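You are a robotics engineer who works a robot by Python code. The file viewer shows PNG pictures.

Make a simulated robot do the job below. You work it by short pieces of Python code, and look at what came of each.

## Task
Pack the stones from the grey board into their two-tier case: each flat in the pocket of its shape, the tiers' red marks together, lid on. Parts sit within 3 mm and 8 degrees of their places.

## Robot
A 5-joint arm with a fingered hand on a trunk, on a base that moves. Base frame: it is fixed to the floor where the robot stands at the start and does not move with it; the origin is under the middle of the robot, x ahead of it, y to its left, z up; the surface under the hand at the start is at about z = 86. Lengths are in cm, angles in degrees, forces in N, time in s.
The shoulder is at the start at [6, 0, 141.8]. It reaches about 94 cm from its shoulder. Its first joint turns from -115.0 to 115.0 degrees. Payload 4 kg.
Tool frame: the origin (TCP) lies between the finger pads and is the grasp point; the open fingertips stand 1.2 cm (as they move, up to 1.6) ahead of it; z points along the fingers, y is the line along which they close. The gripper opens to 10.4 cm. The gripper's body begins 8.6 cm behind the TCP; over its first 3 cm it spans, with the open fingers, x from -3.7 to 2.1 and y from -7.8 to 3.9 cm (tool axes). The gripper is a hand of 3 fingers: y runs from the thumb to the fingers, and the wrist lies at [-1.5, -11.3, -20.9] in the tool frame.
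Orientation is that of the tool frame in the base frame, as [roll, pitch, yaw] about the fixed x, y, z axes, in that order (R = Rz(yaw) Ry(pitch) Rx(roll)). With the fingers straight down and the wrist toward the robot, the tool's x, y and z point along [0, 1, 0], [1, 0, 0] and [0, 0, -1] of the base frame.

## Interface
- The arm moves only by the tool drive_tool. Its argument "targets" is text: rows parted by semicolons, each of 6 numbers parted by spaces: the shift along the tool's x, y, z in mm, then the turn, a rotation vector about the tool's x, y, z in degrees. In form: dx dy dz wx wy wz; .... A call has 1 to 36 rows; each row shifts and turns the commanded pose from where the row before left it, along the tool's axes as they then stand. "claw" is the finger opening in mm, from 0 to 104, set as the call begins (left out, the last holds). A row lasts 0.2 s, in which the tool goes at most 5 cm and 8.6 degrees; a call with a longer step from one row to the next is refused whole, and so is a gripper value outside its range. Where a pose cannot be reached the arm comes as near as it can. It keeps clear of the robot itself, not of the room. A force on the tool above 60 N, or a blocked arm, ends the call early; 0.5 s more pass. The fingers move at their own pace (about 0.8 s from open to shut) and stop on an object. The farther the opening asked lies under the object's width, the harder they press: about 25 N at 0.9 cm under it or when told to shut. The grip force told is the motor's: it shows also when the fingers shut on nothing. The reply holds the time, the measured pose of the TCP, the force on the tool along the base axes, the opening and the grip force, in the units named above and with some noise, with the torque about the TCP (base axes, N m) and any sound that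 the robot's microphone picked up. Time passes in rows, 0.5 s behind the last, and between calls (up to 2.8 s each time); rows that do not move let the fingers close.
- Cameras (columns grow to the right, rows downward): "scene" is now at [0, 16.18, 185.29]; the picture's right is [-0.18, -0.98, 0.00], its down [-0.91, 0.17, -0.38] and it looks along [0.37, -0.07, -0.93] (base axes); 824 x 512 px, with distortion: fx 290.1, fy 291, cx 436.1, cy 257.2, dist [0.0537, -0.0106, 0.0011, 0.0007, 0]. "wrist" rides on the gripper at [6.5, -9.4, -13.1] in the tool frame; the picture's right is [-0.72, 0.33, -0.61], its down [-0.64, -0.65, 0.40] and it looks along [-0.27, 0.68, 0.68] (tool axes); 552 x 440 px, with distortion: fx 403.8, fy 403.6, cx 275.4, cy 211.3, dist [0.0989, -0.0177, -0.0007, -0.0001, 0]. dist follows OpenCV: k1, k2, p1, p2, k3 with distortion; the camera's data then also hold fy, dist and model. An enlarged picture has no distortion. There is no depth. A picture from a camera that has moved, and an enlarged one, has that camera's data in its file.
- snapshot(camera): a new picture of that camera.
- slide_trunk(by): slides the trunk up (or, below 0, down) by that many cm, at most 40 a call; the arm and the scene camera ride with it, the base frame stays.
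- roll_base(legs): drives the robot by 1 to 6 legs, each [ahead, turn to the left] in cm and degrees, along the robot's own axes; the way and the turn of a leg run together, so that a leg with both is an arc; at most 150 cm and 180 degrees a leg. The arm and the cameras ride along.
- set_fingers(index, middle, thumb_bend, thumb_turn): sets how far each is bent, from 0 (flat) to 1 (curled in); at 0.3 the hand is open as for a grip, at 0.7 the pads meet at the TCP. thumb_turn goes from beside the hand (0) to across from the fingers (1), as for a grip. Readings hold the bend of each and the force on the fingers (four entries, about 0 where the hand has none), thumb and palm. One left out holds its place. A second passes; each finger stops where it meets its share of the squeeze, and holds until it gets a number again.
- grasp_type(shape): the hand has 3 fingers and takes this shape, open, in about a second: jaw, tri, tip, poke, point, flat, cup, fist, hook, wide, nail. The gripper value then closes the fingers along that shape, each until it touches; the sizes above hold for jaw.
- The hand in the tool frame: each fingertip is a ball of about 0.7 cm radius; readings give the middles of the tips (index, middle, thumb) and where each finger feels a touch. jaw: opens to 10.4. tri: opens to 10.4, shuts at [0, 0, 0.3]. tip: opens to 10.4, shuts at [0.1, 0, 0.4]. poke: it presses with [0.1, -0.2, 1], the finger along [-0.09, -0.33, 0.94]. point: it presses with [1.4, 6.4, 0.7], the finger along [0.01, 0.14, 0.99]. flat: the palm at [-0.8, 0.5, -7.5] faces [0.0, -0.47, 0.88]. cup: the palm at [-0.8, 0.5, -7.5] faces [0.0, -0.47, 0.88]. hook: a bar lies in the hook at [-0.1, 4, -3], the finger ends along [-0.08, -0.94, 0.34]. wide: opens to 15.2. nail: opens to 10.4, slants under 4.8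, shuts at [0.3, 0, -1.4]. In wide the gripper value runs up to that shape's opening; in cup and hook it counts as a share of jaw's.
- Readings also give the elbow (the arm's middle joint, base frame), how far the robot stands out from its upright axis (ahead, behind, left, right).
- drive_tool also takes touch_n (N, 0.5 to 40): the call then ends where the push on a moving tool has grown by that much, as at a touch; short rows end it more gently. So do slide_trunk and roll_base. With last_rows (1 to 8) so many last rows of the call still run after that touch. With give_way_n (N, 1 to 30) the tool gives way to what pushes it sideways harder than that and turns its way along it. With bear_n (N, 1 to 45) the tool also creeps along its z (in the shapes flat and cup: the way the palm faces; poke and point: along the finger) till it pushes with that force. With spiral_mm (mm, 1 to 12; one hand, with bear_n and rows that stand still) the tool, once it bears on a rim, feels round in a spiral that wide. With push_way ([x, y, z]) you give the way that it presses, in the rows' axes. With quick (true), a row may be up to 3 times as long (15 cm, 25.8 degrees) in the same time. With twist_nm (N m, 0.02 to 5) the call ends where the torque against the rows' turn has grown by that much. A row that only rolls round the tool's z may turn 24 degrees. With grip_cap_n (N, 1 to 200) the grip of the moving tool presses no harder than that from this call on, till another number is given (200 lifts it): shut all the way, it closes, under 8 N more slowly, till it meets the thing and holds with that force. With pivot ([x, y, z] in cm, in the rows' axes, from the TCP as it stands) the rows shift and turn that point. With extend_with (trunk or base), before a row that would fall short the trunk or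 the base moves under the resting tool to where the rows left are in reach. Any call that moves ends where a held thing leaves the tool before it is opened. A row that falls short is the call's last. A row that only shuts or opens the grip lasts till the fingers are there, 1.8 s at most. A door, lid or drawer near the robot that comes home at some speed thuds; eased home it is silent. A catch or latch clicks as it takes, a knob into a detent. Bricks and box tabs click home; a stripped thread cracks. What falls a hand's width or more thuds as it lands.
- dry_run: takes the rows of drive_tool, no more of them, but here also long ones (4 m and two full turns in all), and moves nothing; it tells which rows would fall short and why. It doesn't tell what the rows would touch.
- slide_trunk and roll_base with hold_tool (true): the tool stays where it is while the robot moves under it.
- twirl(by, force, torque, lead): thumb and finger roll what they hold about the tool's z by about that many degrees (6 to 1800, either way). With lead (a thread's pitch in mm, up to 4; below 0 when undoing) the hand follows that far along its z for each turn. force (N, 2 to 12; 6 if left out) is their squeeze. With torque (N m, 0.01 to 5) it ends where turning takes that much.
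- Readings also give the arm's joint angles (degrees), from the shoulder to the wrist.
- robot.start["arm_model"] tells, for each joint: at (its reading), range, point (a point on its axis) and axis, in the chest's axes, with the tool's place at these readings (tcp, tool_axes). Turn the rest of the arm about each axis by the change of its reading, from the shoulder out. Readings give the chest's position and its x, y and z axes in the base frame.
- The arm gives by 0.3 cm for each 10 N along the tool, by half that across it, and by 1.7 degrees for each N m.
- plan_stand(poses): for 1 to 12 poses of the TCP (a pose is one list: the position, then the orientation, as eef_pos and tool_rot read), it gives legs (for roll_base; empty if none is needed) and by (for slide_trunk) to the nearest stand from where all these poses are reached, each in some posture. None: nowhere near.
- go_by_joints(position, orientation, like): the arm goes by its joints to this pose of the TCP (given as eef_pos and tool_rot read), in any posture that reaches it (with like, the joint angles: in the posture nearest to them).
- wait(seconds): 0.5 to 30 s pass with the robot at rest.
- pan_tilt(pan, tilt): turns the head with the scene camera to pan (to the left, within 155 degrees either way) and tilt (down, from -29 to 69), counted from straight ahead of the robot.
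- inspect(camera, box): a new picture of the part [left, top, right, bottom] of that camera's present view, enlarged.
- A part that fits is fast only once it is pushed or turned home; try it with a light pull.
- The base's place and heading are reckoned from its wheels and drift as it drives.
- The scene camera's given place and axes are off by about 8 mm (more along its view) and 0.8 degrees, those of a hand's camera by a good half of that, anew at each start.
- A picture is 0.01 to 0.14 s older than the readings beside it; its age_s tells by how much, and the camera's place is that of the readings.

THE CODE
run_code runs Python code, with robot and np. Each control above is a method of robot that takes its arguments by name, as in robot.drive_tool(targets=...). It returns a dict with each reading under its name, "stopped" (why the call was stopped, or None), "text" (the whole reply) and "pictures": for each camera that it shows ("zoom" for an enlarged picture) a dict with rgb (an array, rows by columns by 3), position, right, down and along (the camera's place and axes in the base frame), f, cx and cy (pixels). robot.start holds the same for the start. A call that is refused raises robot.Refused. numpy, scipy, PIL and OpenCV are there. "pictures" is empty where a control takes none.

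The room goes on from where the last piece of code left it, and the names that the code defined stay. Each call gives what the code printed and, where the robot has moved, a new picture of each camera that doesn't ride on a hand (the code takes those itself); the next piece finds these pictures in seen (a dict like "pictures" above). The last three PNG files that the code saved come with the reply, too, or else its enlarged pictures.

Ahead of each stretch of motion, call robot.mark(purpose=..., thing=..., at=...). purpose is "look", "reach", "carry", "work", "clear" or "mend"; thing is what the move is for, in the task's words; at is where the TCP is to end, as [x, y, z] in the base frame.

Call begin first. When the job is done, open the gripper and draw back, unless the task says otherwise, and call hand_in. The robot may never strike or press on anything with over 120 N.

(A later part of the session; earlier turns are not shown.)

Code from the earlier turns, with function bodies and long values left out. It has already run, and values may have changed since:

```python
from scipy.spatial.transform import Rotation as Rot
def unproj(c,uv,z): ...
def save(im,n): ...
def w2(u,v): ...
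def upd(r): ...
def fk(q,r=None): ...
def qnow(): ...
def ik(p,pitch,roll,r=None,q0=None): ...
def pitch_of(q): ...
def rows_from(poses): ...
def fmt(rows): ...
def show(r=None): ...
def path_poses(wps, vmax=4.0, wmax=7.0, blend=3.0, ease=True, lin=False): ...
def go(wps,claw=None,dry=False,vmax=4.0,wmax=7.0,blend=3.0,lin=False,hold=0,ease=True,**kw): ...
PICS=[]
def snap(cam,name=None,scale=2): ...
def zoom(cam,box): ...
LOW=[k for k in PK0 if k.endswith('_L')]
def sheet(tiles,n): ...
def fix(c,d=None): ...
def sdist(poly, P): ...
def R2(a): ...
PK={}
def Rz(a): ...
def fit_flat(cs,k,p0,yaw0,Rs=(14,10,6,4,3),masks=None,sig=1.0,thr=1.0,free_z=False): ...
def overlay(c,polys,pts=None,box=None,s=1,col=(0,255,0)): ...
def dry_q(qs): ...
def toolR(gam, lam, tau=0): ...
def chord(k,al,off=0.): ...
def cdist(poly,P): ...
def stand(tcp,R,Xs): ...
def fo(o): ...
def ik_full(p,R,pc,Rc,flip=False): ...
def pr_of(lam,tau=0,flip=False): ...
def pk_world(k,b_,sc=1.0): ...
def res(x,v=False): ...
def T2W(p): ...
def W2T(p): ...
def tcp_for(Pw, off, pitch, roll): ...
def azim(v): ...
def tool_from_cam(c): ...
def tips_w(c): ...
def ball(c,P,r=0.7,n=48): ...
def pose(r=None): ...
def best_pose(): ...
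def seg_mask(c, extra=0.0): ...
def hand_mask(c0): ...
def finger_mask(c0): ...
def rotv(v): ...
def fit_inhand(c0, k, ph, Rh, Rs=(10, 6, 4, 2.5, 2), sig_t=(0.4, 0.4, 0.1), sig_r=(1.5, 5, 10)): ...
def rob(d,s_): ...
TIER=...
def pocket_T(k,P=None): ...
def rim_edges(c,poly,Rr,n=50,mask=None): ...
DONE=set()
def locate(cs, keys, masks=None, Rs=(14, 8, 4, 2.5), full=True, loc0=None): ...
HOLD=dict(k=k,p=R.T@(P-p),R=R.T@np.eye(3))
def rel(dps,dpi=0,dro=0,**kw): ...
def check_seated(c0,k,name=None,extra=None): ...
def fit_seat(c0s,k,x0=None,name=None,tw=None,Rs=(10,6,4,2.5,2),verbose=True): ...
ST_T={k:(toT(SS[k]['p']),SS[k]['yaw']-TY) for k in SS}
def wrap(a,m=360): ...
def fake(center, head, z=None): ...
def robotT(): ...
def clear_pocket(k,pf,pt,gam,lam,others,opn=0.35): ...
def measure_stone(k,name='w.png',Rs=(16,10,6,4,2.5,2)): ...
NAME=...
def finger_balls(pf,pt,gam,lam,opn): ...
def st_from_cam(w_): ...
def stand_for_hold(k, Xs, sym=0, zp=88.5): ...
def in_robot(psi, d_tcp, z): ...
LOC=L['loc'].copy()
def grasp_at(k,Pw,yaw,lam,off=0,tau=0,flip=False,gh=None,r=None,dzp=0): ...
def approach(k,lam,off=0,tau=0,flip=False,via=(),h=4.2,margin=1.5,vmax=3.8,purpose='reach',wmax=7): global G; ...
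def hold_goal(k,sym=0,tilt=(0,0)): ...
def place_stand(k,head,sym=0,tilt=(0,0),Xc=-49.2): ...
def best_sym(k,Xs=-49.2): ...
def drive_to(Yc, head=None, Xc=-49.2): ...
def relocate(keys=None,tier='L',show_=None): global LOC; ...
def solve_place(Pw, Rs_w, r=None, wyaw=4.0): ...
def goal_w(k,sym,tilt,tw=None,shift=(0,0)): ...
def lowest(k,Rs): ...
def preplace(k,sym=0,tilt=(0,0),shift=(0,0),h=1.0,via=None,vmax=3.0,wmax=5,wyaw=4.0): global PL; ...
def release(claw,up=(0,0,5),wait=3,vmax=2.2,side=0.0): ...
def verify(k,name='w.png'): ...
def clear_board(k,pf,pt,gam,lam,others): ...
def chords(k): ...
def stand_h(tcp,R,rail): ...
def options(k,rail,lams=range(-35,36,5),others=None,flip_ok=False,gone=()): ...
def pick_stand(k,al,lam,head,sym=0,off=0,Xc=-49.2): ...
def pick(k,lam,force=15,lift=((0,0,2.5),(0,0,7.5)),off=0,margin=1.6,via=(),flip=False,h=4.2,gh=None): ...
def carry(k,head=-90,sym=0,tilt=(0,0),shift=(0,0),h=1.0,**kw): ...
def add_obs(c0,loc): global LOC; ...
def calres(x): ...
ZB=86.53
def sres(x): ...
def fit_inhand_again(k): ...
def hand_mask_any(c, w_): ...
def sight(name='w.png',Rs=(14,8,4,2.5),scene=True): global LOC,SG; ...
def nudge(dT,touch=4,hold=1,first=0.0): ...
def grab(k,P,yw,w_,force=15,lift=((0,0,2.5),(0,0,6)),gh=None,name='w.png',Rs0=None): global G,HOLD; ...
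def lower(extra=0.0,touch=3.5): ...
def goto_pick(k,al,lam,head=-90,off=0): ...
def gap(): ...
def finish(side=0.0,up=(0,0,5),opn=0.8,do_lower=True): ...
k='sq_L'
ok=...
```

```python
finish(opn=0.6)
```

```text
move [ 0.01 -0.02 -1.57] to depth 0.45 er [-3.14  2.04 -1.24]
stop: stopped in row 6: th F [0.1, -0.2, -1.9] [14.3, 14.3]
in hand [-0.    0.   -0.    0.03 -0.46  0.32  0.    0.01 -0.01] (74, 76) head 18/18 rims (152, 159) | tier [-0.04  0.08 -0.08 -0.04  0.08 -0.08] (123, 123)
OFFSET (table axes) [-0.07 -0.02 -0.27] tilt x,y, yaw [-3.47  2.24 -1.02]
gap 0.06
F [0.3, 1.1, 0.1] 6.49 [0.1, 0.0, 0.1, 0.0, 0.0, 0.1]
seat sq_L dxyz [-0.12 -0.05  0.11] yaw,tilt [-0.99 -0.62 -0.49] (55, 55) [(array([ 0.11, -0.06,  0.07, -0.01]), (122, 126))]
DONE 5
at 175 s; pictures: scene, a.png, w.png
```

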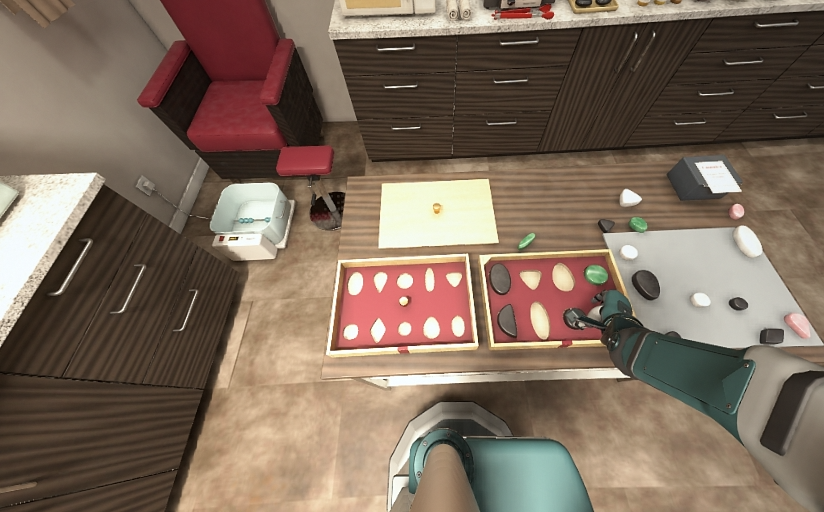

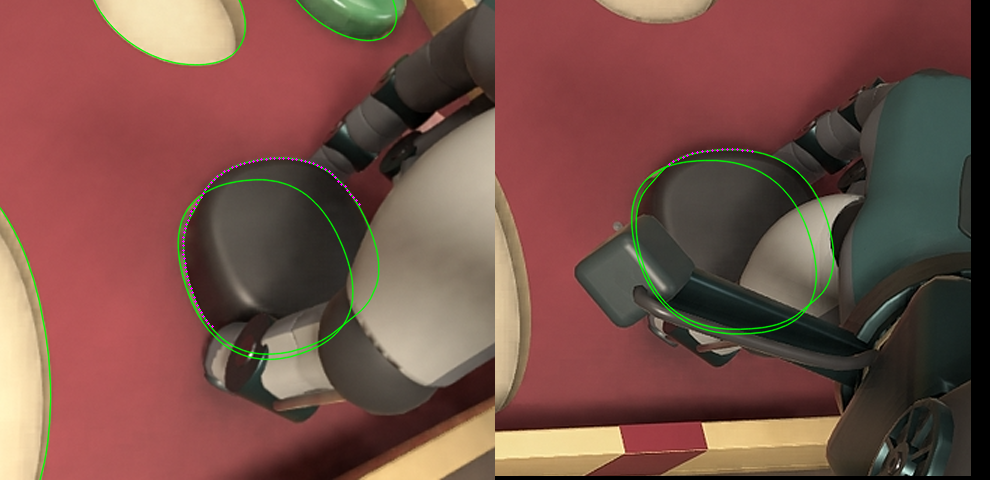

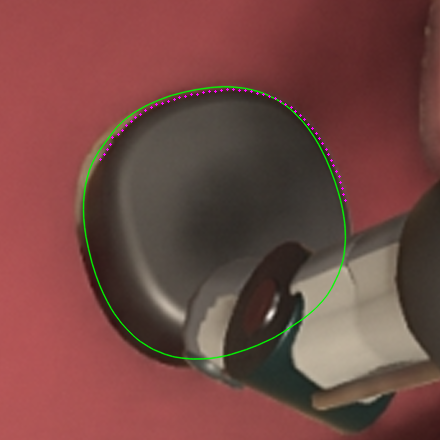

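```python
k='long_L'
for al,lam in ((-78,-38),(-80,-38),(-80,-42)): print(al,lam,round(chord(k,al)[0][1]),np.round(pick_stand(k,al,lam,-90)[1]))
goto_pick(k,-79,-39)
ok=pick(k,-39,lift=((0,0,2.5),(0,0,6.5),(-18,24,7)));print(ok)
```

```text
-78 -38 -9 [-42.  64.  -4.  39.]
-80 -38 -8 [-44.  66.  -0.  39.]
-80 -42 -8 [-41.  62.  -5.  36.]
stand 2.5 [-42.  64.  -4.  38.]
legs [[22.4, 4.8]]
base [-49.25   2.39 -86.61] None [] grip 6.49
relocate [-0.07  0.5   0.3 ] (208, 250) [ 0.07  0.07 -0.  ]
robot [-49.15   2.15 -86.92]
al -79 (-8, -8) wd 4.3 [-44.51  74.81   0.    54.74   0.    -1.18  53.38] F [0.0, 0.6, 0.6] 5.89
stone [ 66.63 -44.58  86.53] moved [0.1  0.29 0.  ] yaw -4.9 d -0.9 inliers 49 53
descent error [-0.16 -0.03  0.08]
closed 3.61 [13.9, 14.0] [[0.08, 1.87, 0.4], None, [-0.14, -2.34, 0.16]] tcp err [-0.01  0.07 -0.02] F [-0.5, -0.9, -0.2]
shift on closing [-0.01 -0.03  0.03  0.06  0.    1.6 ] (67, 67)
shift on lifting [0.03 0.01 0.04 0.21 2.3  2.15] (65, 66) 3.57 [14.5, 14.5]
True
at 187 s; pictures: scene, a.png, w.png
```

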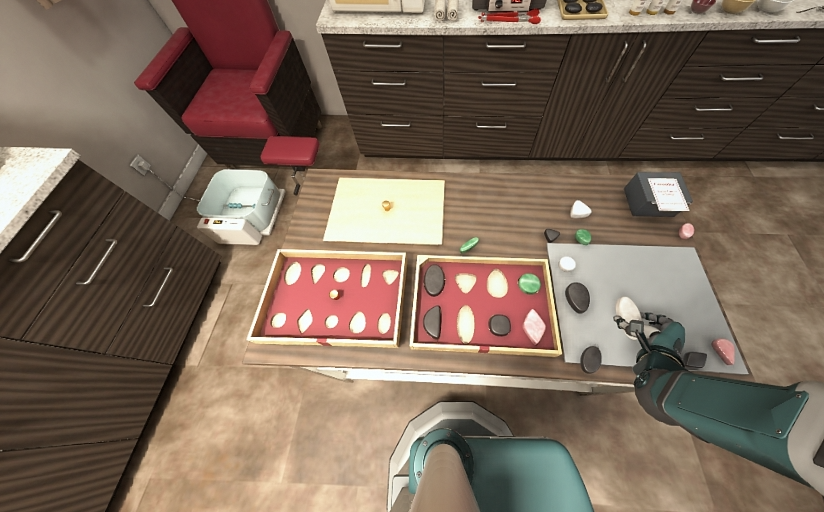

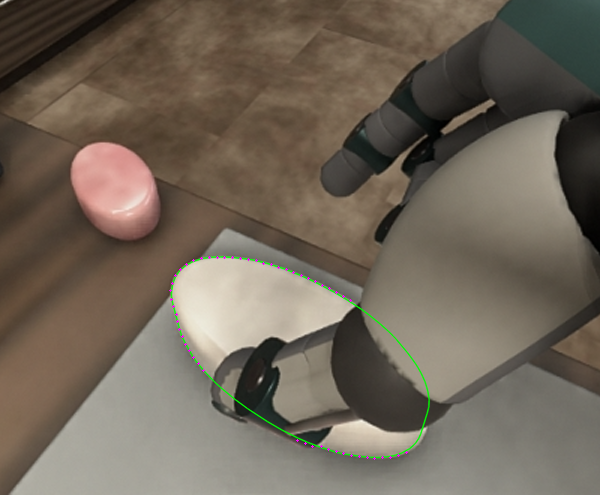

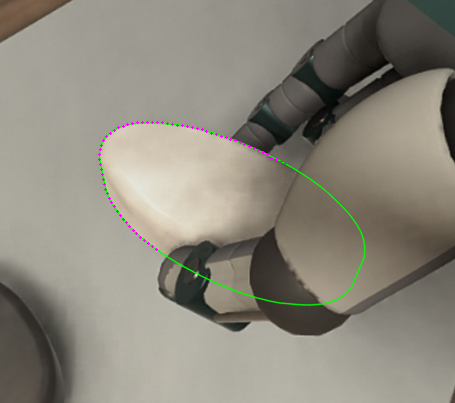

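```python
def drive_to(Yc,head=None,Xc=-49.2,rail=-90):
    x,y,h=robotT();legs=[];dy=Yc-y
    if abs(dy)>0.6:
        sg=np.sign(dy*np.sin(np.radians(rail)))
        if abs(wrap(h-rail))>6:
            d=np.array([np.clip(Xc-x,-.04*abs(dy),.04*abs(dy)),dy]);a_=wrap(azim(d*sg)-h);legs+=[[0,a_],[sg*np.linalg.norm(d),0]];h+=a_
        else:
            ts=np.linspace(-8,8,161);xe=x+sg*abs(dy)*np.cos(np.radians(h+ts/2))
            t=ts[(((xe-Xc)/np.where(xe>Xc,0.35,0.6))**2+((h+ts-rail)/1.2)**2).argmin()];legs.append([sg*abs(dy),t]);h+=t
    if head is not None and abs(wrap(head-h))>5: legs.append([0,wrap(head-h)])
    legs=[[round(float(a_),1),round(float(b_),1)] for a_,b_ in legs];print('legs',legs)
    if not legs: return None
    r=upd(robot.roll_base(legs=legs));print('base',robotT(),r['stopped'],[l for l in r['text'].split('\n') if 'cut' in l or 'bump' in l or 'sound' in l],'grip',r['gripper_width'])
    return r
ok=carry(k)
```

```text
stand 46.0 [-43.  39.  40.  40.]
legs [[-43.8, -4.0]]
base [-49.71  45.38 -90.77] None [] grip 3.56
relocate [ 0.29 -1.21  0.14] (141, 156) [ 0.08 -0.08 -0.03]
robot [-49.9   46.7  -90.91]
plan q [-47.5   44.8    0.   119.54   0.   -34.22  51.29] orientation error [ 0.01 -0.01  0.  ] e 0.00
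F [0.3, -0.1, -2.5] 3.61 [14.1, 0.1, 0.0, 0.0, 14.1, 0.0]
in hand [ 0.02 -0.04  0.05  0.35  0.41  0.45 -0.01  0.01 -0.02] (66, 66) head 36/36 rims (98, 101) | tier [ 0.02  0.29  0.02  0.02  0.05 -0.06] (136, 139)
OFFSET (table axes) [ 0.   -0.22  1.02] tilt x,y, yaw [-0.3  -0.34  0.51]
at 192 s; pictures: scene, w.png
```

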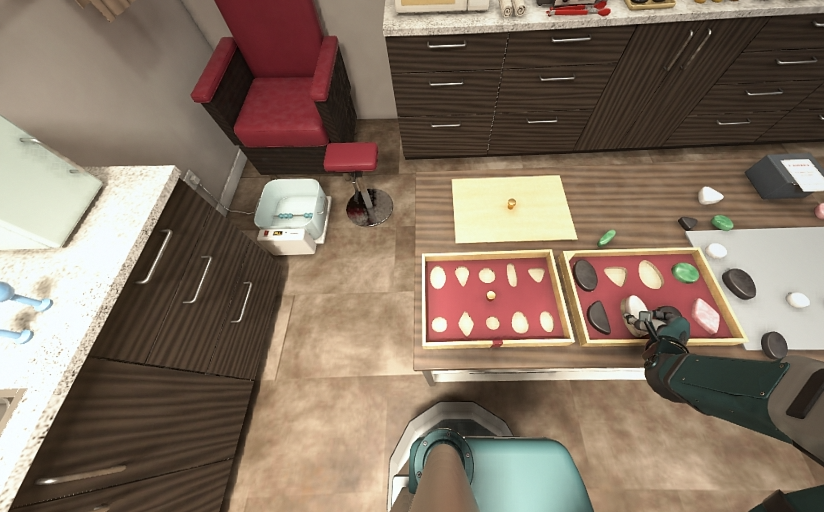

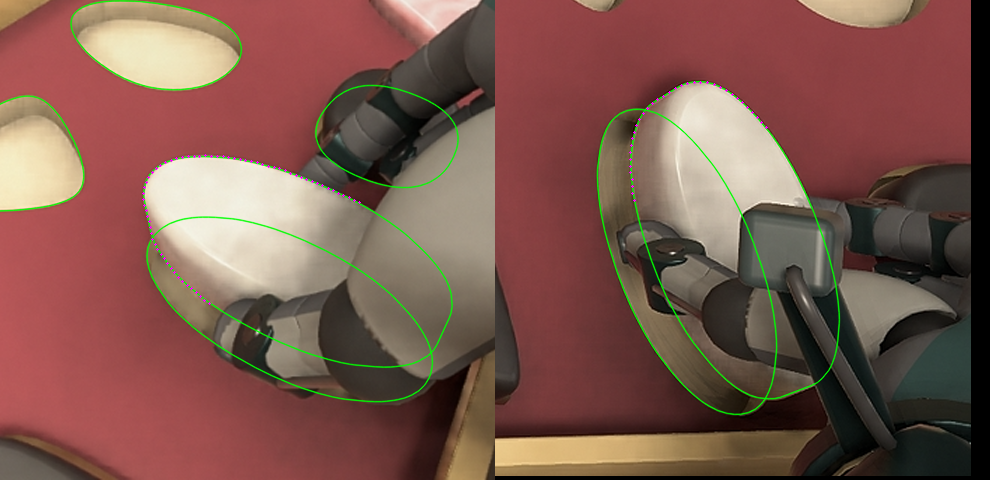

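```python
finish(opn=0.7)
```

```text
move [-0.01  0.19 -1.34] to depth 0.31 er [ 0.61 -0.58  0.06]
stop: None F [-0.7, -0.3, -1.4] [14.3, 14.1]
in hand [ 0.02 -0.    0.   -0.01  0.74  0.82  0.02  0.03 -0.03] (48, 66) head 34/37 rims (84, 105) | tier [-0.01  0.04  0.05  0.11  0.04 -0.1 ] (132, 135)
OFFSET (table axes) [ 0.07 -0.02 -0.27] tilt x,y, yaw [ 0.53 -1.25  1.08]
gap 0.05
F [-0.5, -0.6, 1.0] 5.05 [0.0, 0.0, 0.1, 0.0, 0.0, 0.0]
seat long_L dxyz [ 0.09 -0.04 -0.11] yaw,tilt [0.55 0.17 1.55] (47, 52) [(array([ 0.03, -0.11,  0.03,  0.18]), (147, 148))]
DONE 6
at 196 s; pictures: scene, a.png, w.png
```

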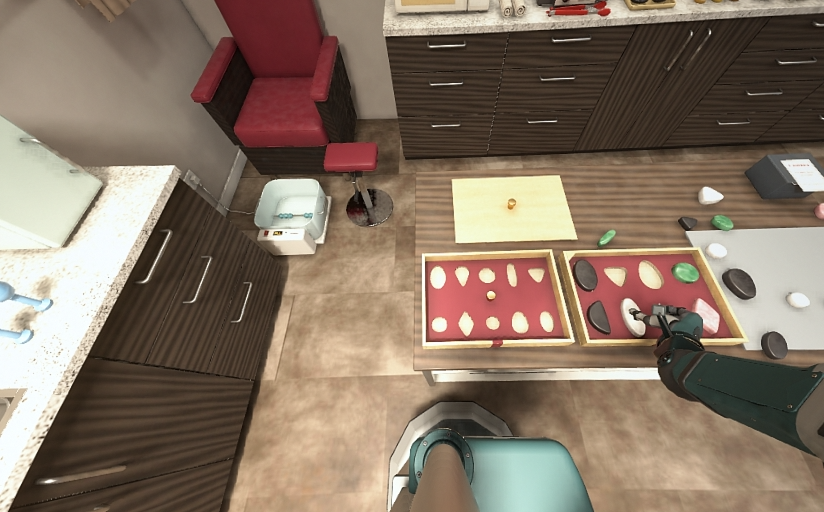

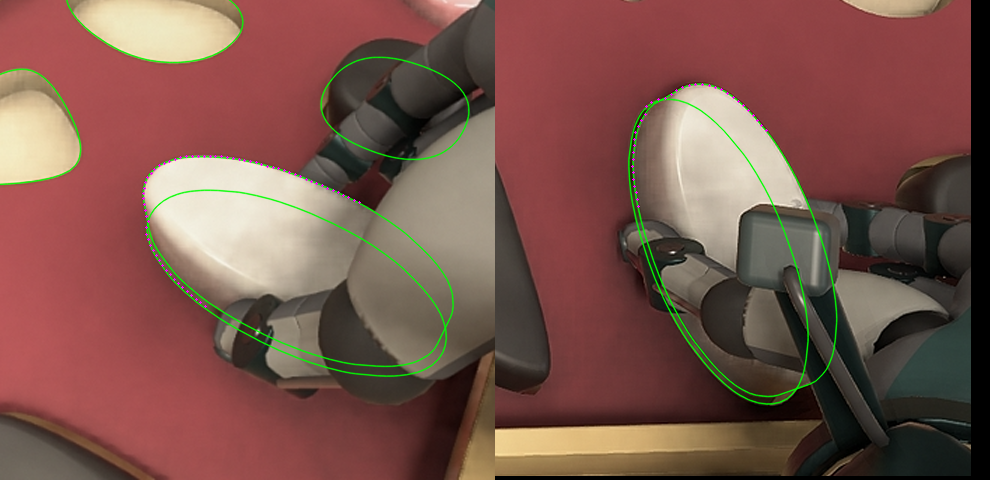

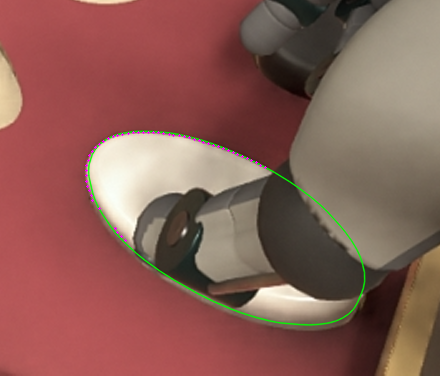

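```python
k='egg_L'
print(pick_stand(k,0,8,-90),np.round(stand([*PK[k]['c'],88.5],toolR(0,8),-49.2)))
goto_pick(k,0,8)
g=grasp_at(k,T2W(ST_T[k][0]),ST_T[k][1]+LOC[2],8,flip=True);print(g['q'],g['al'],g['dev'],g['wd'],g['pi'],g['ro'],qnow())
p,_=pose();print(W2T(p))
VIA=[((p+g['tp'])/2*[1,1,0]+[0,0,100],90,(qnow()[6]+g['ro'])/2)]
ps,qs=go(VIA+[(g['tp']+[0,0,6.5],g['pi'],g['ro']),(g['tp']+[0,0,4.2],g['pi'],g['ro'])],dry=True,blend=4,wmax=8)
print(qs.min(0),qs.max(0));print([round(float(min((p_+R_@np.array(v))[2] for v in ([0,5.6,.4],[0,-5.8,.3],[6.5,-9.4,-13]))),1) for p_,R_ in ps])
```

```text
(np.float64(-11.985977398806455), (np.float64(-6.975597087320807), np.float64(63.505702078351845), np.float64(-17.985977398806455), np.float64(127.73087176044982))) [-10.  44.   5.  52.]
stand -12.0 [ -7.  64. -18. 128.]
legs [[58.4, 2.1]]
base [-49.78 -10.77 -87.74] None [] grip 5.05
relocate [-0.34  1.71  0.63] (188, 212) [ 0.01  0.02 -0.03]
robot [-49.56 -11.93 -88.37]
[-81.34  67.87   0.    58.65   0.    91.21 166.86] -0.05656787809630259 (0, 0) 8.040662648257957 127.73087176044982 166.857111254175 [-47.7  38.8   0.  121.1   0.  -29.3  52.2]
[ -3.7  -52.39  94.13]
17 rows; q end [-81.34  63.21   0.    60.45   0.    94.08 166.86]
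every row is in reach
fingertips at the last pose, as now bent (base frame): [[52.4, -13.3, 92.1], [55.9, -13.0, 97.3], [58.9, -12.9, 92.2]]
[-81.34  31.12   0.    60.45   0.   -24.94  55.38] [-48.35  63.21   0.   120.69   0.    94.22 166.86]
[93.7, 93.7, 93.7, 93.7, 93.8, 94.0, 94.4, 94.8, 95.5, 95.9, 95.8, 95.4, 95.1, 94.9, 94.7, 94.6, 93.9, 92.2]
at 199 s; pictures: scene, 342_zoom.png
```

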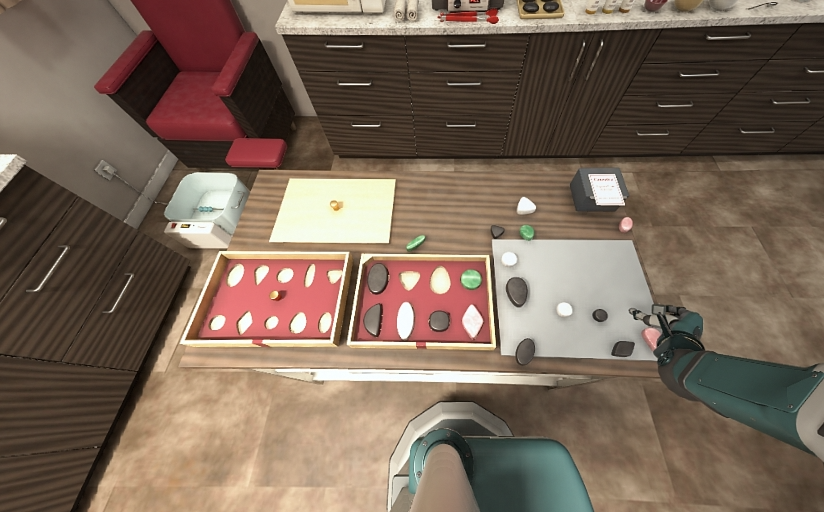

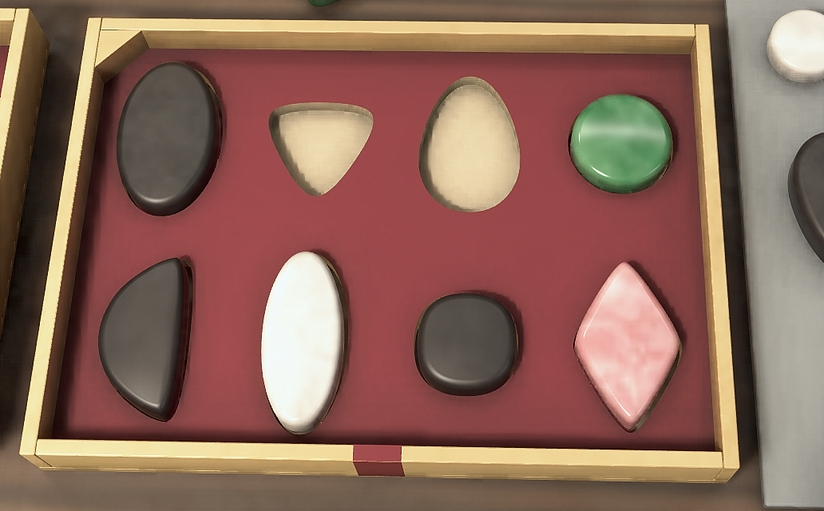

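```python
ok=pick(k,8,flip=True,via=VIA+[(g['tp']+[0,0,6.5],g['pi'],g['ro'])],margin=1.4,lift=((0,0,2.5),(-2,0,7.5)));print(ok,qnow())
```

```text
al -0 (0, 0) wd 8.0 [-81.34  67.87   0.    58.65   0.    91.21 166.86] F [0.0, 0.2, 0.1] 9.31
stone [ 55.68 -12.42  86.53] moved [-0.14  0.57  0.  ] yaw 181.1 d -2.3 inliers 57 72
descent error [ 0.08 -0.25 -0.15]
closed 5.22 [0.1, 0.1] None tcp err [0.07 0.09 0.11] F [-0.5, -0.7, -0.2]
GRIP NARROW
False [-82.1  66.9   0.   60.1   0.   90.4 167.3]
at 207 s; pictures: scene, a.png, w.png
```

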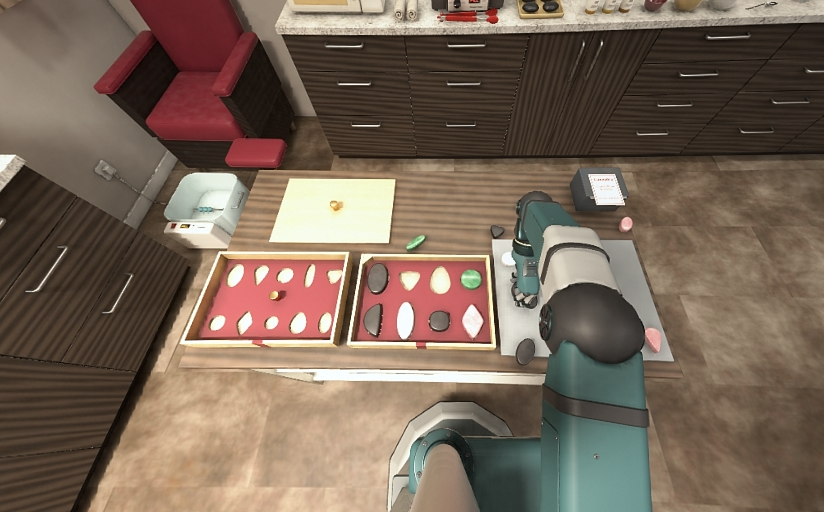

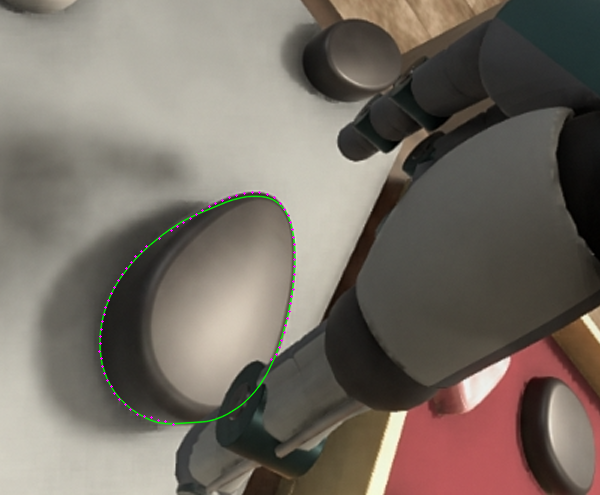

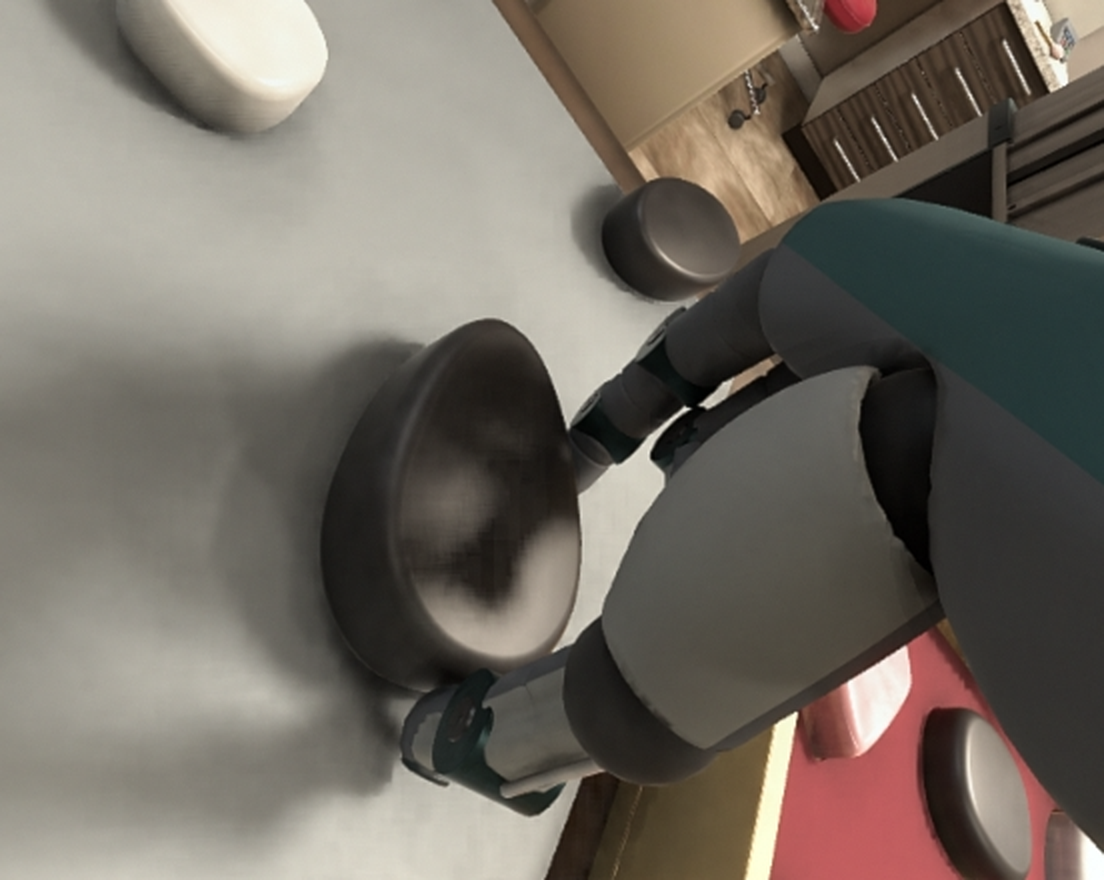

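```python
w_=snap('wrist');st=w_['state'];print(st['time_s'],st['gripper_width'],st['finger forces'],st['fingertips'],st.get('touch'))
c=fix(w_);m=hand_mask(w_)
P0=unproj(c,w2(455,500),ZB+1.2);P0[2]=ZB
oo=sorted([fit_flat([c],k,P0,y_,Rs=(16,10,6,4,2.5),masks=[m],sig=.7,thr=1.5,free_z=True) for y_ in range(130,240,15)],key=lambda o:-o[1]);print([(o[0],o[1],len(o[3][0])) for o in oo[:3]])
im1=overlay(c,oo[0][2],oo[0][3][0],s=1.5,box=(60,110,460,440))
wa=[c_ for c_ in PICS if c_['cam']=='wrist' and 'dist' in c_][-5];print(wa['state']['time_s'],wa['state']['gripper_width'])
wb=[c_ for c_ in PICS if c_['cam']=='wrist' and 'dist' in c_][-4];print(wb['state']['time_s'],wb['state']['gripper_width'])
cb=fix(wb);o2=fit_flat([cb],k,np.array([55.68,-12.42,ZB]),182,Rs=(10,6,4,2.5),masks=[hand_mask(wb)],sig=.7,thr=1.5,free_z=True);print(o2[0],o2[1],len(o2[3][0]))
im2=overlay(cb,o2[2]+[ball(cb,t) for t in tips_w(wb)[[0,2]]],o2[3][0],s=1.5,box=(60,110,460,440))
save(sheet([im2,im1],2),'w.png')
```

```text
207.1 5.22 [0.1, 0.0, 0.0, 0.1, 0.1, 0.0] [[0.14, 2.68, 0.39], [-0.78, -0.26, -5.41], [0.0, -3.38, 0.38]] None
[(array([ 55.15, -14.3 , 207.12,   0.16]), np.int64(72), 73), (array([ 55.15, -14.3 , 207.13,   0.16]), np.int64(72), 73), (array([ 55.15, -14.3 , 207.15,   0.16]), np.int64(72), 73)]
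203.3 9.31
205.4 9.31
[ 55.81 -12.6  182.13   0.01] 48 52
at 207 s; pictures: w.png
```

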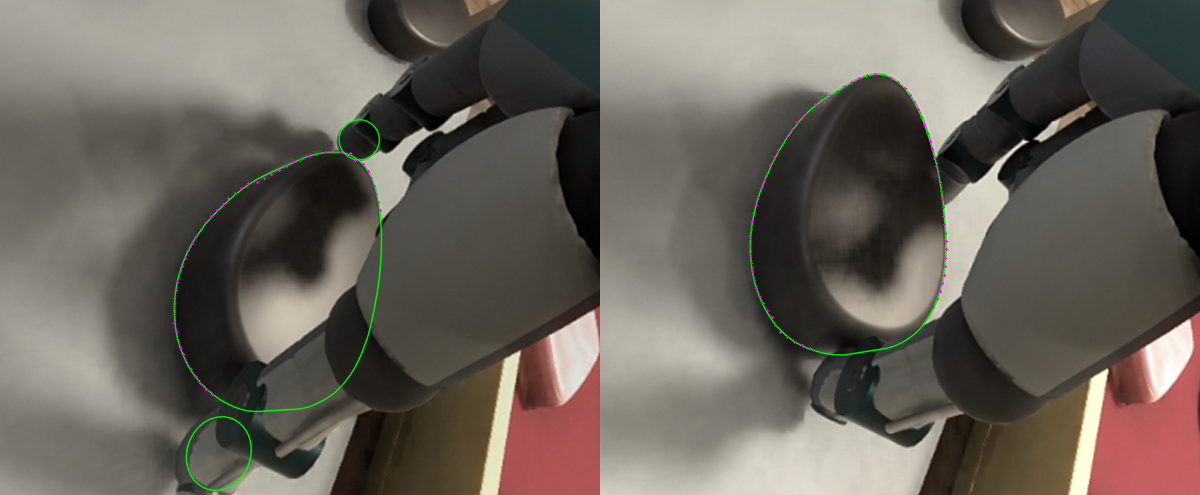

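```python
ST_T[k]=(W2T([oo[0][0][0],oo[0][0][1],ZB]),oo[0][0][2]-LOC[2]);print(ST_T[k])
SHAPE='tip'
def grasp_at(k,Pw,yaw,lam,off=0,tau=0,flip=False,gh=None,r=None,dzp=0):
    pi,ro,_=pr_of(lam,tau,flip);gh=(1.58 if k in LOW else 1.25) if gh is None else gh;mid=PK[k]['com'].copy()
    tpt=[0.03,-0.14,0.35] if SHAPE=='tip' else [-0.12,-0.05,0.35]
    for _ in range(3):
        Pm=np.r_[Pw[:2]+R2(yaw)@mid,Pw[2]+gh+dzp];p=Pm.copy()
        for _ in range(3):
            qq,e=ik(p,pi,ro,r);R=fk(qq,r)[1];p=Pm-R@tpt
        dv=R[:,1] if SHAPE=='tip' else R@[-0.23/7,1,0]
        al=wrap(azim(dv)-yaw);(pf,df),(pt,dt)=chord(k,al,off);mid=(pf+pt)/2
    return dict(k=k,tp=p,R=R,q=qq,e=e,al=al,pf=pf,pt=pt,dev=(round(df),round(dt)),wd=np.linalg.norm(pf-pt)-1.4,pi=pi,ro=ro,lam=lam,off=off,tau=tau,flip=flip,gam=azim(R[:,1]))
def fit_stone(w_,k,P0,y0,Rs,starts=((0,0,0),)):
    c=fix(w_);m=hand_mask(w_)|finger_mask(w_)
    o=max([fit_flat([c],k,P0+np.array(d),y0,Rs=Rs,masks=[m],sig=0.7,thr=1.5,free_z=True) for d in starts],key=lambda o:o[1])
    return np.array([*o[0][:2],P0[2]+o[0][3]]),o[0][2],o,c
def measure_stone(k,name='w.png',Rs=(16,10,6,4,2.5,2)):
    w_=snap('wrist');P0=T2W(ST_T[k][0]);y0=ST_T[k][1]+LOC[2]
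    P,yw,o,c=fit_stone(w_,k,P0,y0,Rs,([0,0,0],[.5,0,0],[-.5,0,0],[0,.5,0],[0,-.5,0]))
    print('stone',P,'moved',P-P0,'yaw',round(yw,1),'d',round(yw-y0,1),'inliers',o[1],len(o[3][0]))
    if name: save(overlay(c,o[2],o[3][0],s=1.3,box=(60,110,420,440)),name)
    return P,yw,w_
p,_=pose();q=qnow()
robot.mark(purpose='mend',thing=NAME[k],at=[float(v) for v in T2W(ST_T[k][0])+[0,0,1.9]])
pi,ro,_=pr_of(16,flip=True)
r=go([(p+[0,0,3],pitch_of(q),q[6]),(p+[-1,3,6.5],pi,ro)],claw=96,vmax=2.5,blend=2);print(r['stopped'],r['contact_force'],r['eef_pos'])
r=upd(robot.grasp_type(shape='jaw'));SHAPE='jaw';print(r['fingertips'])
Yc,s_=pick_stand(k,1.9,16,-90);print(Yc,s_);drive_to(Yc,-90);relocate()
g=grasp_at(k,T2W(ST_T[k][0]),ST_T[k][1]+LOC[2],16,flip=True);print(g['q'],g['al'],g['dev'],W2T(pose()[0]))
```

```text
(array([  1.75, -26.29,  86.53]), np.float64(207.22585227799297))
None [-0.5, 0.2, 0.6] [54.3, -9.62, 95.06]
[[0.66, 5.96, 0.3], [-1.21, 5.29, 0.38], [0.04, -5.88, 0.21]]
-28.552811848164517 (np.float64(9.036028592253416), np.float64(63.756167623657916), np.float64(-34.55281184816452), np.float64(129.84920772076367))
legs [[16.6, -1.5]]
base [-49.3  -28.53 -89.81] None [] grip 9.69
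relocate [-0.04  0.36  0.19] (195, 210) [-0.05  0.02  0.01]
robot [-49.35 -28.73 -89.99]
[-98.96  69.02   0.    56.83   0.    93.99 154.52] 0.0219186717769162 (0, 0) [  1.05 -39.63  94.96]
at 213 s; pictures: scene, 358_zoom.png
```

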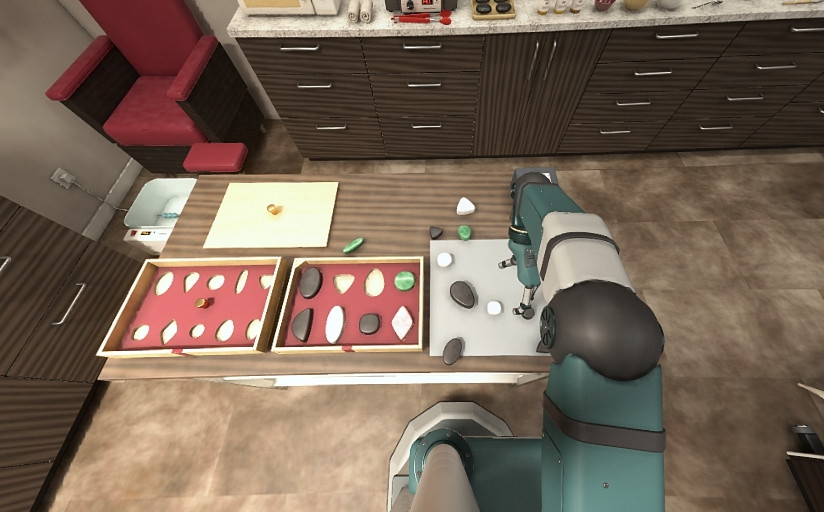

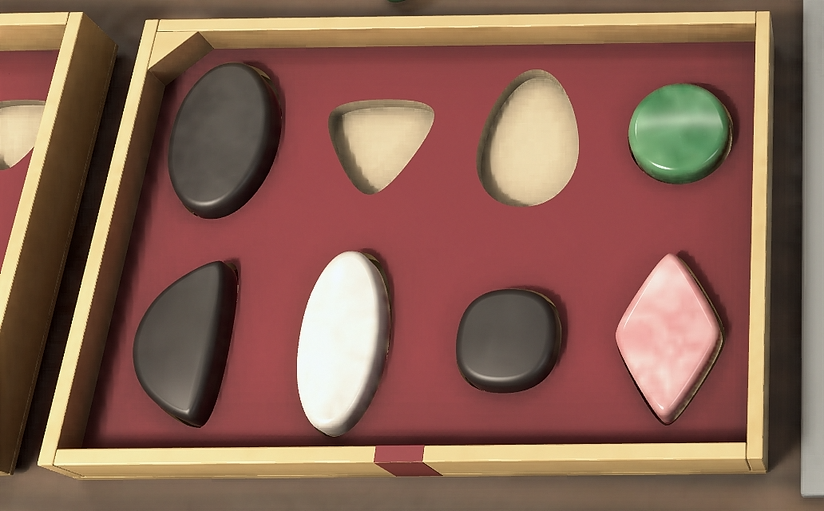

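```python
def small_move(dW,touch=None,hold=1,claw=None):
    p,_=pose();q=qnow();ps,qs,e=path_poses([(p+dW,pitch_of(q),q[6])],0.5,2,0,False,True);ps[0]=(p,fk(q)[1]);kw={}
    if touch: kw['touch_n']=touch
    return upd(robot.drive_tool(targets=fmt(rows_from(ps)+[np.zeros(6)]*hold),**kw))
def descend(k,P,yw,w_,gh=None):
    g=grasp_at(k,P,yw,G['lam'],G['off'],G['tau'],G['flip'],gh=gh,r=st_from_cam(w_));G.update(g)
    pt_,Rt=tool_from_cam(w_);d=g['tp']-pt_;p,_=pose();q=qnow()
    ps,qs,e=path_poses([(p+[d[0],d[1],d[2]+2.0],g['pi'],g['ro']),(p+d,g['pi'],g['ro'])],1.2,7,1,True,True);ps[0]=(p,fk(q)[1])
    r=upd(robot.drive_tool(targets=fmt(rows_from(ps)+[np.zeros(6)]),touch_n=4))
    if r['stopped']: print('STOPPED',r['stopped']);show();print(r.get('touch'));return None
    return recheck(k,P,yw,gh)
def recheck(k,P,yw,gh=None,name='a.png'):
    w0=snap('wrist');P2,y2,o,c=fit_stone(w0,k,P,yw,(8,5,3,2));g=grasp_at(k,P2,y2,G['lam'],G['off'],G['tau'],G['flip'],gh=gh,r=st_from_cam(w0));G.update(g)
    pt_,Rt=tool_from_cam(w0);er=g['tp']-pt_;yh=Rt[:,1]*[1,1,0];yh/=np.linalg.norm(yh);xh=np.array([-yh[1],yh[0],0])
    print('second look',P2-P,round(y2-yw,1),o[1],len(o[3][0]),'al %.1f'%g['al'],'to go: across %.2f along %.2f up %.2f'%(er@xh,er@yh,er[2]))
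    if name: save(overlay(c,o[2]+[ball(c,t) for t in tips_w(w0)[[0,2]]],o[3][0],s=1.3,box=(90,130,440,440)),name)
    return dict(P=P2,yw=y2,er=er,across=er@xh,w=w0,p=pt_,R=Rt)
def close_lift(k,m_,force=15,lift=((0,0,2.5),(0,0,7)),name='w.png',Rs0=None):
    global HOLD
    g=G;r=upd(robot.drive_tool(targets='0 0 0 0 0 0',claw=0,grip_cap_n=force))
    w1=snap('wrist');pt_,Rt=tool_from_cam(w1);print('closed',r['gripper_width'],r['finger forces'],r.get('touch'),'F',r['contact_force'])
    if r['gripper_width']<g['wd']-1.3: print('GRIP NARROW');snap('wrist',name);return False
    HOLD=dict(k=k,p=m_['R'].T@(m_['P']-m_['p']),R=m_['R'].T@(Rz(m_['yw']) if Rs0 is None else Rs0),pi=g['pi'],ro=g['ro'],wd=g['wd'])
    (ph,Rh),x,poly,e,n=fit_inhand(w1,k,HOLD['p'],HOLD['R'],sig_t=(.4,.4,.08),sig_r=(.5,.5,10));print('shift on closing',x,n);HOLD.update(p=ph,R=Rh)
    if abs(x[5])>7 or n[0]<.7*n[1]: print('CHECK');save(overlay(w1,[poly],e,s=1.3,box=(90,130,440,440)),name);return False
    return lift_up(k,lift,name)
def lift_up(k,lift,name='w.png'):
    robot.mark(purpose='carry',thing=NAME[k],at=[float(v) for v in T2W(pocket_T(k,np.zeros((1,2)))[0])+[0,0,1.3]])
    p,_=pose();r=go([(p+Rz(LOC[2])@np.array(l,float),G['pi'],G['ro']) for l in lift],vmax=2.5,blend=2,wmax=5)
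    w2_=snap('wrist');(ph,Rh),x,poly,e,n=fit_inhand(w2_,k,HOLD['p'],HOLD['R']);print('shift on lifting',x,n,r['gripper_width'],r['finger forces']);HOLD.update(p=ph,R=Rh)
    if name: save(overlay(w2_,[poly],e,s=1.3,box=(90,130,440,440)),name)
    return not r['stopped']
def pick(k,lam,force=15,lift=((0,0,2.5),(0,0,7)),off=0,margin=1.6,via=(),flip=False,h=4.2,gh=None,tol=0.2,purpose='reach',tau=0):
    global M_
    r=approach(k,lam,off=off,margin=margin,via=via,flip=flip,h=h,purpose=purpose,tau=tau)
    if r['stopped'] or np.linalg.norm(r['contact_force'])>3: print('APPROACH PROBLEM');return False
    P,yw,w_=measure_stone(k,name='a.png')
    if np.linalg.norm(P-T2W(ST_T[k][0]))>0.9 or (abs(yw-ST_T[k][1]-LOC[2])>4 and not k.startswith('circ')): print('CHECK');return False
    M_=descend(k,P,yw,w_,gh)
    if M_ is None: return False
    if abs(M_['across'])>tol or abs(M_['er'][2])>0.14 or np.linalg.norm(M_['er'])>0.35:
        small_move(M_['er']);M_=recheck(k,M_['P'],M_['yw'],gh)
        if abs(M_['across'])>tol+0.06: print('CHECK');return False
    return close_lift(k,M_,force,lift)
ok=pick(k,16,flip=True,margin=1.3,tol=0.14,purpose='mend',lift=((0,0,2.5),(-2,0,7.5)));print(ok,qnow())
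```

```text
al 0 (0, 0) wd 8.0 [-98.96  69.02   0.    56.83   0.    93.99 154.52] F [0.1, -0.1, 0.5] 9.64
stone [ 54.9  -15.92  86.68] moved [-0.29 -1.98  0.15] yaw 215.7 d 8.4 inliers 90 90
CHECK
False [-99.   64.4   0.   59.1   0.   96.6 154.8]
at 216 s; pictures: scene, a.png
```

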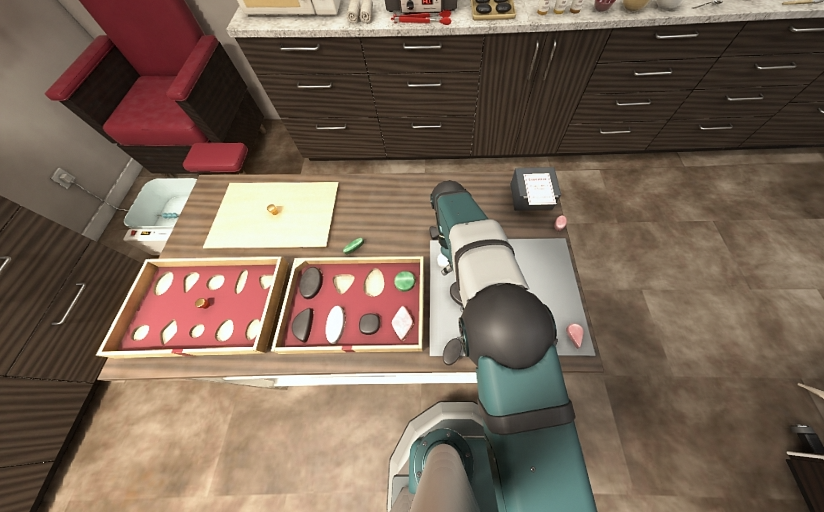

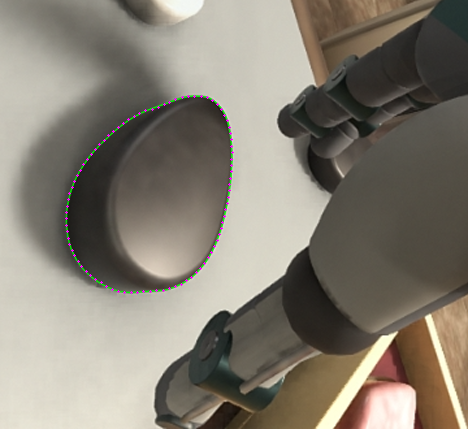

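```python
ST_T[k]=(W2T([54.9,-15.92,ZB+0.1]),215.7-LOC[2])
Yc,s_=pick_stand(k,1.0,18,-90);print(Yc,s_)
rt=robotT();g=grasp_at(k,T2W(ST_T[k][0]),ST_T[k][1]+LOC[2],18,flip=True,r=fake([rt[0],Yc],-90));print(g['q'],g['al'])
q_=g['q'].copy();print(dry_q([q_+[0,-6,0,3,0,3,0]]))
print('lowest tip',tips_w(PICS[-1])[:,2])
```

```text
-35.56431871513648 (np.float64(14.31965554480118), np.float64(64.77617474447794), np.float64(-41.56431871513648), np.float64(130.57242333843894))
[-104.07   71.21    0.     52.55    0.     96.81  151.64] -1.041543595152234
('every row is in reach\n', 1)
lowest tip [91.85 92.42 92.12]
at 216 s; pictures: scene
```

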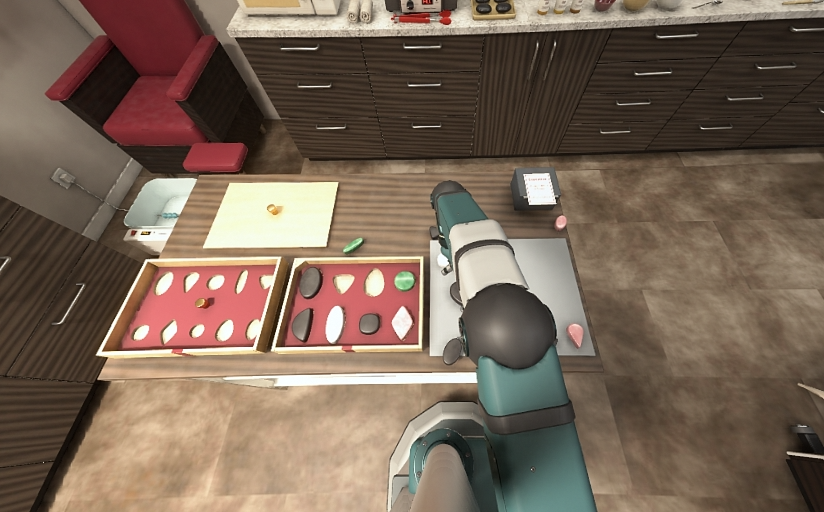

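```python
drive_to(-36.4,-90);relocate()
ok=pick(k,18,flip=True,margin=1.3,tol=0.14,purpose='mend',gh=1.5,lift=((0,0,2.5),(-2,0,7.5)));print(ok,qnow())
```

```text
legs [[7.7, 0.0]]
base [-49.3  -36.25 -89.96] None [] grip 9.64
relocate [-0.06  0.33  0.1 ] (186, 207) [-0.05 -0.01  0.01]
robot [-49.3  -36.49 -90.06]
al -0 (0, 0) wd 8.0 [-105.13   71.7     0.     51.29    0.     97.59  151.64] F [-1.8, 0.2, -0.1] 9.6
stone [ 54.93 -15.79  86.68] moved [ 0.04 -0.2   0.05] yaw 215.9 d 0.1 inliers 87 90
second look [0.33 0.21 0.21] 1.7 41 49 al -2.0 to go: across 0.00 along -0.31 up 0.20
second look [ 0.17 -0.01  0.1 ] 0.0 37 50 al -2.0 to go: across 0.02 along -0.17 up 0.02
closed 7.94 [3.1, 2.0, 0.0, 0.0, 5.3, 0.0] [[0.28, 3.94, 0.48], [-0.69, 4.1, 0.26], [-0.06, -3.95, 0.43]] F [-0.9, 0.9, -0.1]
shift on closing [ 0.06  0.07 -0.02 -0.06  0.05 -0.21] (57, 77)
shift on lifting [ 0.06  0.19 -0.08 -1.11 -0.23 -3.43] (68, 75) 7.46 [7.5, 4.4, 0.0, 0.1, 12.1, 0.1]
True [-105.5   60.3    0.    60.7    0.    99.6  151.9]
at 224 s; pictures: scene, a.png, w.png
```

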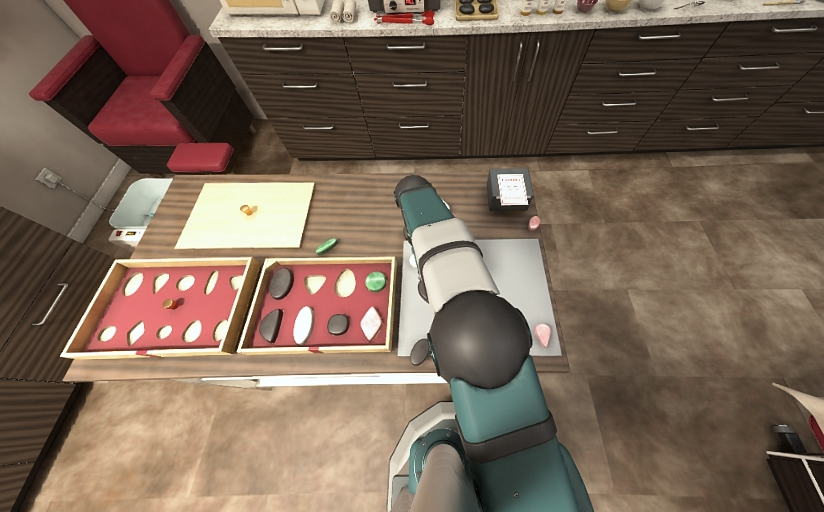

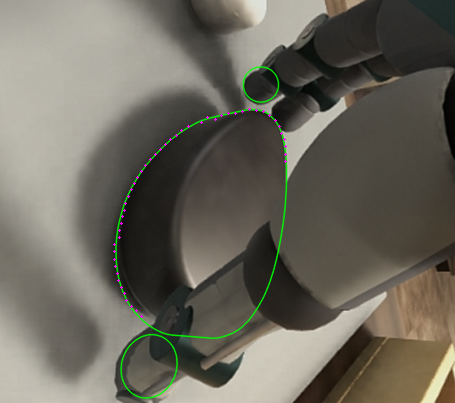

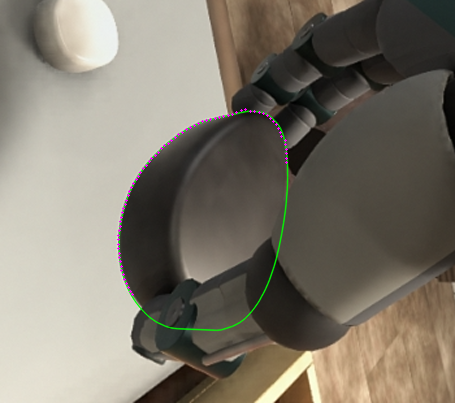

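```python
w_=snap('wrist');print(w_['state']['fingertips'],w_['state'].get('touch'))
for _ in range(2):
    (ph,Rh),x,poly,e,n=fit_inhand(w_,k,HOLD['p'],HOLD['R'],sig_t=(.4,.4,.3),sig_r=(2,4,6));print(x,n);HOLD.update(p=ph,R=Rh)
print('tips in stone frame',(np.array(w_['state']['fingertips'])-ph)@Rh);print('touch',(np.array(w_['state']['touch'])-ph)@Rh)
p,R=tool_from_cam(w_);print(Rot.from_matrix(R@Rh).as_euler('xyz',degrees=True))
z_=zoom('wrist',[160,150,380,400]);save(z_['rgb'],'w.png')
print(place_stand(k,-90,0,(0,-4)))
```

```text
[[0.71, 4.27, 0.42], [-1.13, 4.43, 0.38], [0.14, -4.34, 0.28]] [[0.41, 3.94, 0.46], [-0.83, 4.11, 0.39], [0.06, -3.88, 0.34]]
[ 0.07  0.09 -0.13  0.02 -1.17  0.54] (73, 76)
[ 0.03  0.03 -0.05  0.24 -0.19  0.18] (72, 76)
tips in stone frame [[ 4.09  1.13  1.52]
 [ 4.31 -0.62  2.08]
 [-4.5   0.25  1.68]]
touch [[ 3.77  0.81  1.56]
 [ 3.98 -0.35  1.98]
 [-4.03  0.18  1.65]]
[  -1.4     0.79 -144.65]
(np.float64(18.36639203337817), (np.float64(-16.53199682053894), np.float64(43.19947079521318), np.float64(12.366392033378167), np.float64(45.306615893207194)))
at 224 s; pictures: w.png
```

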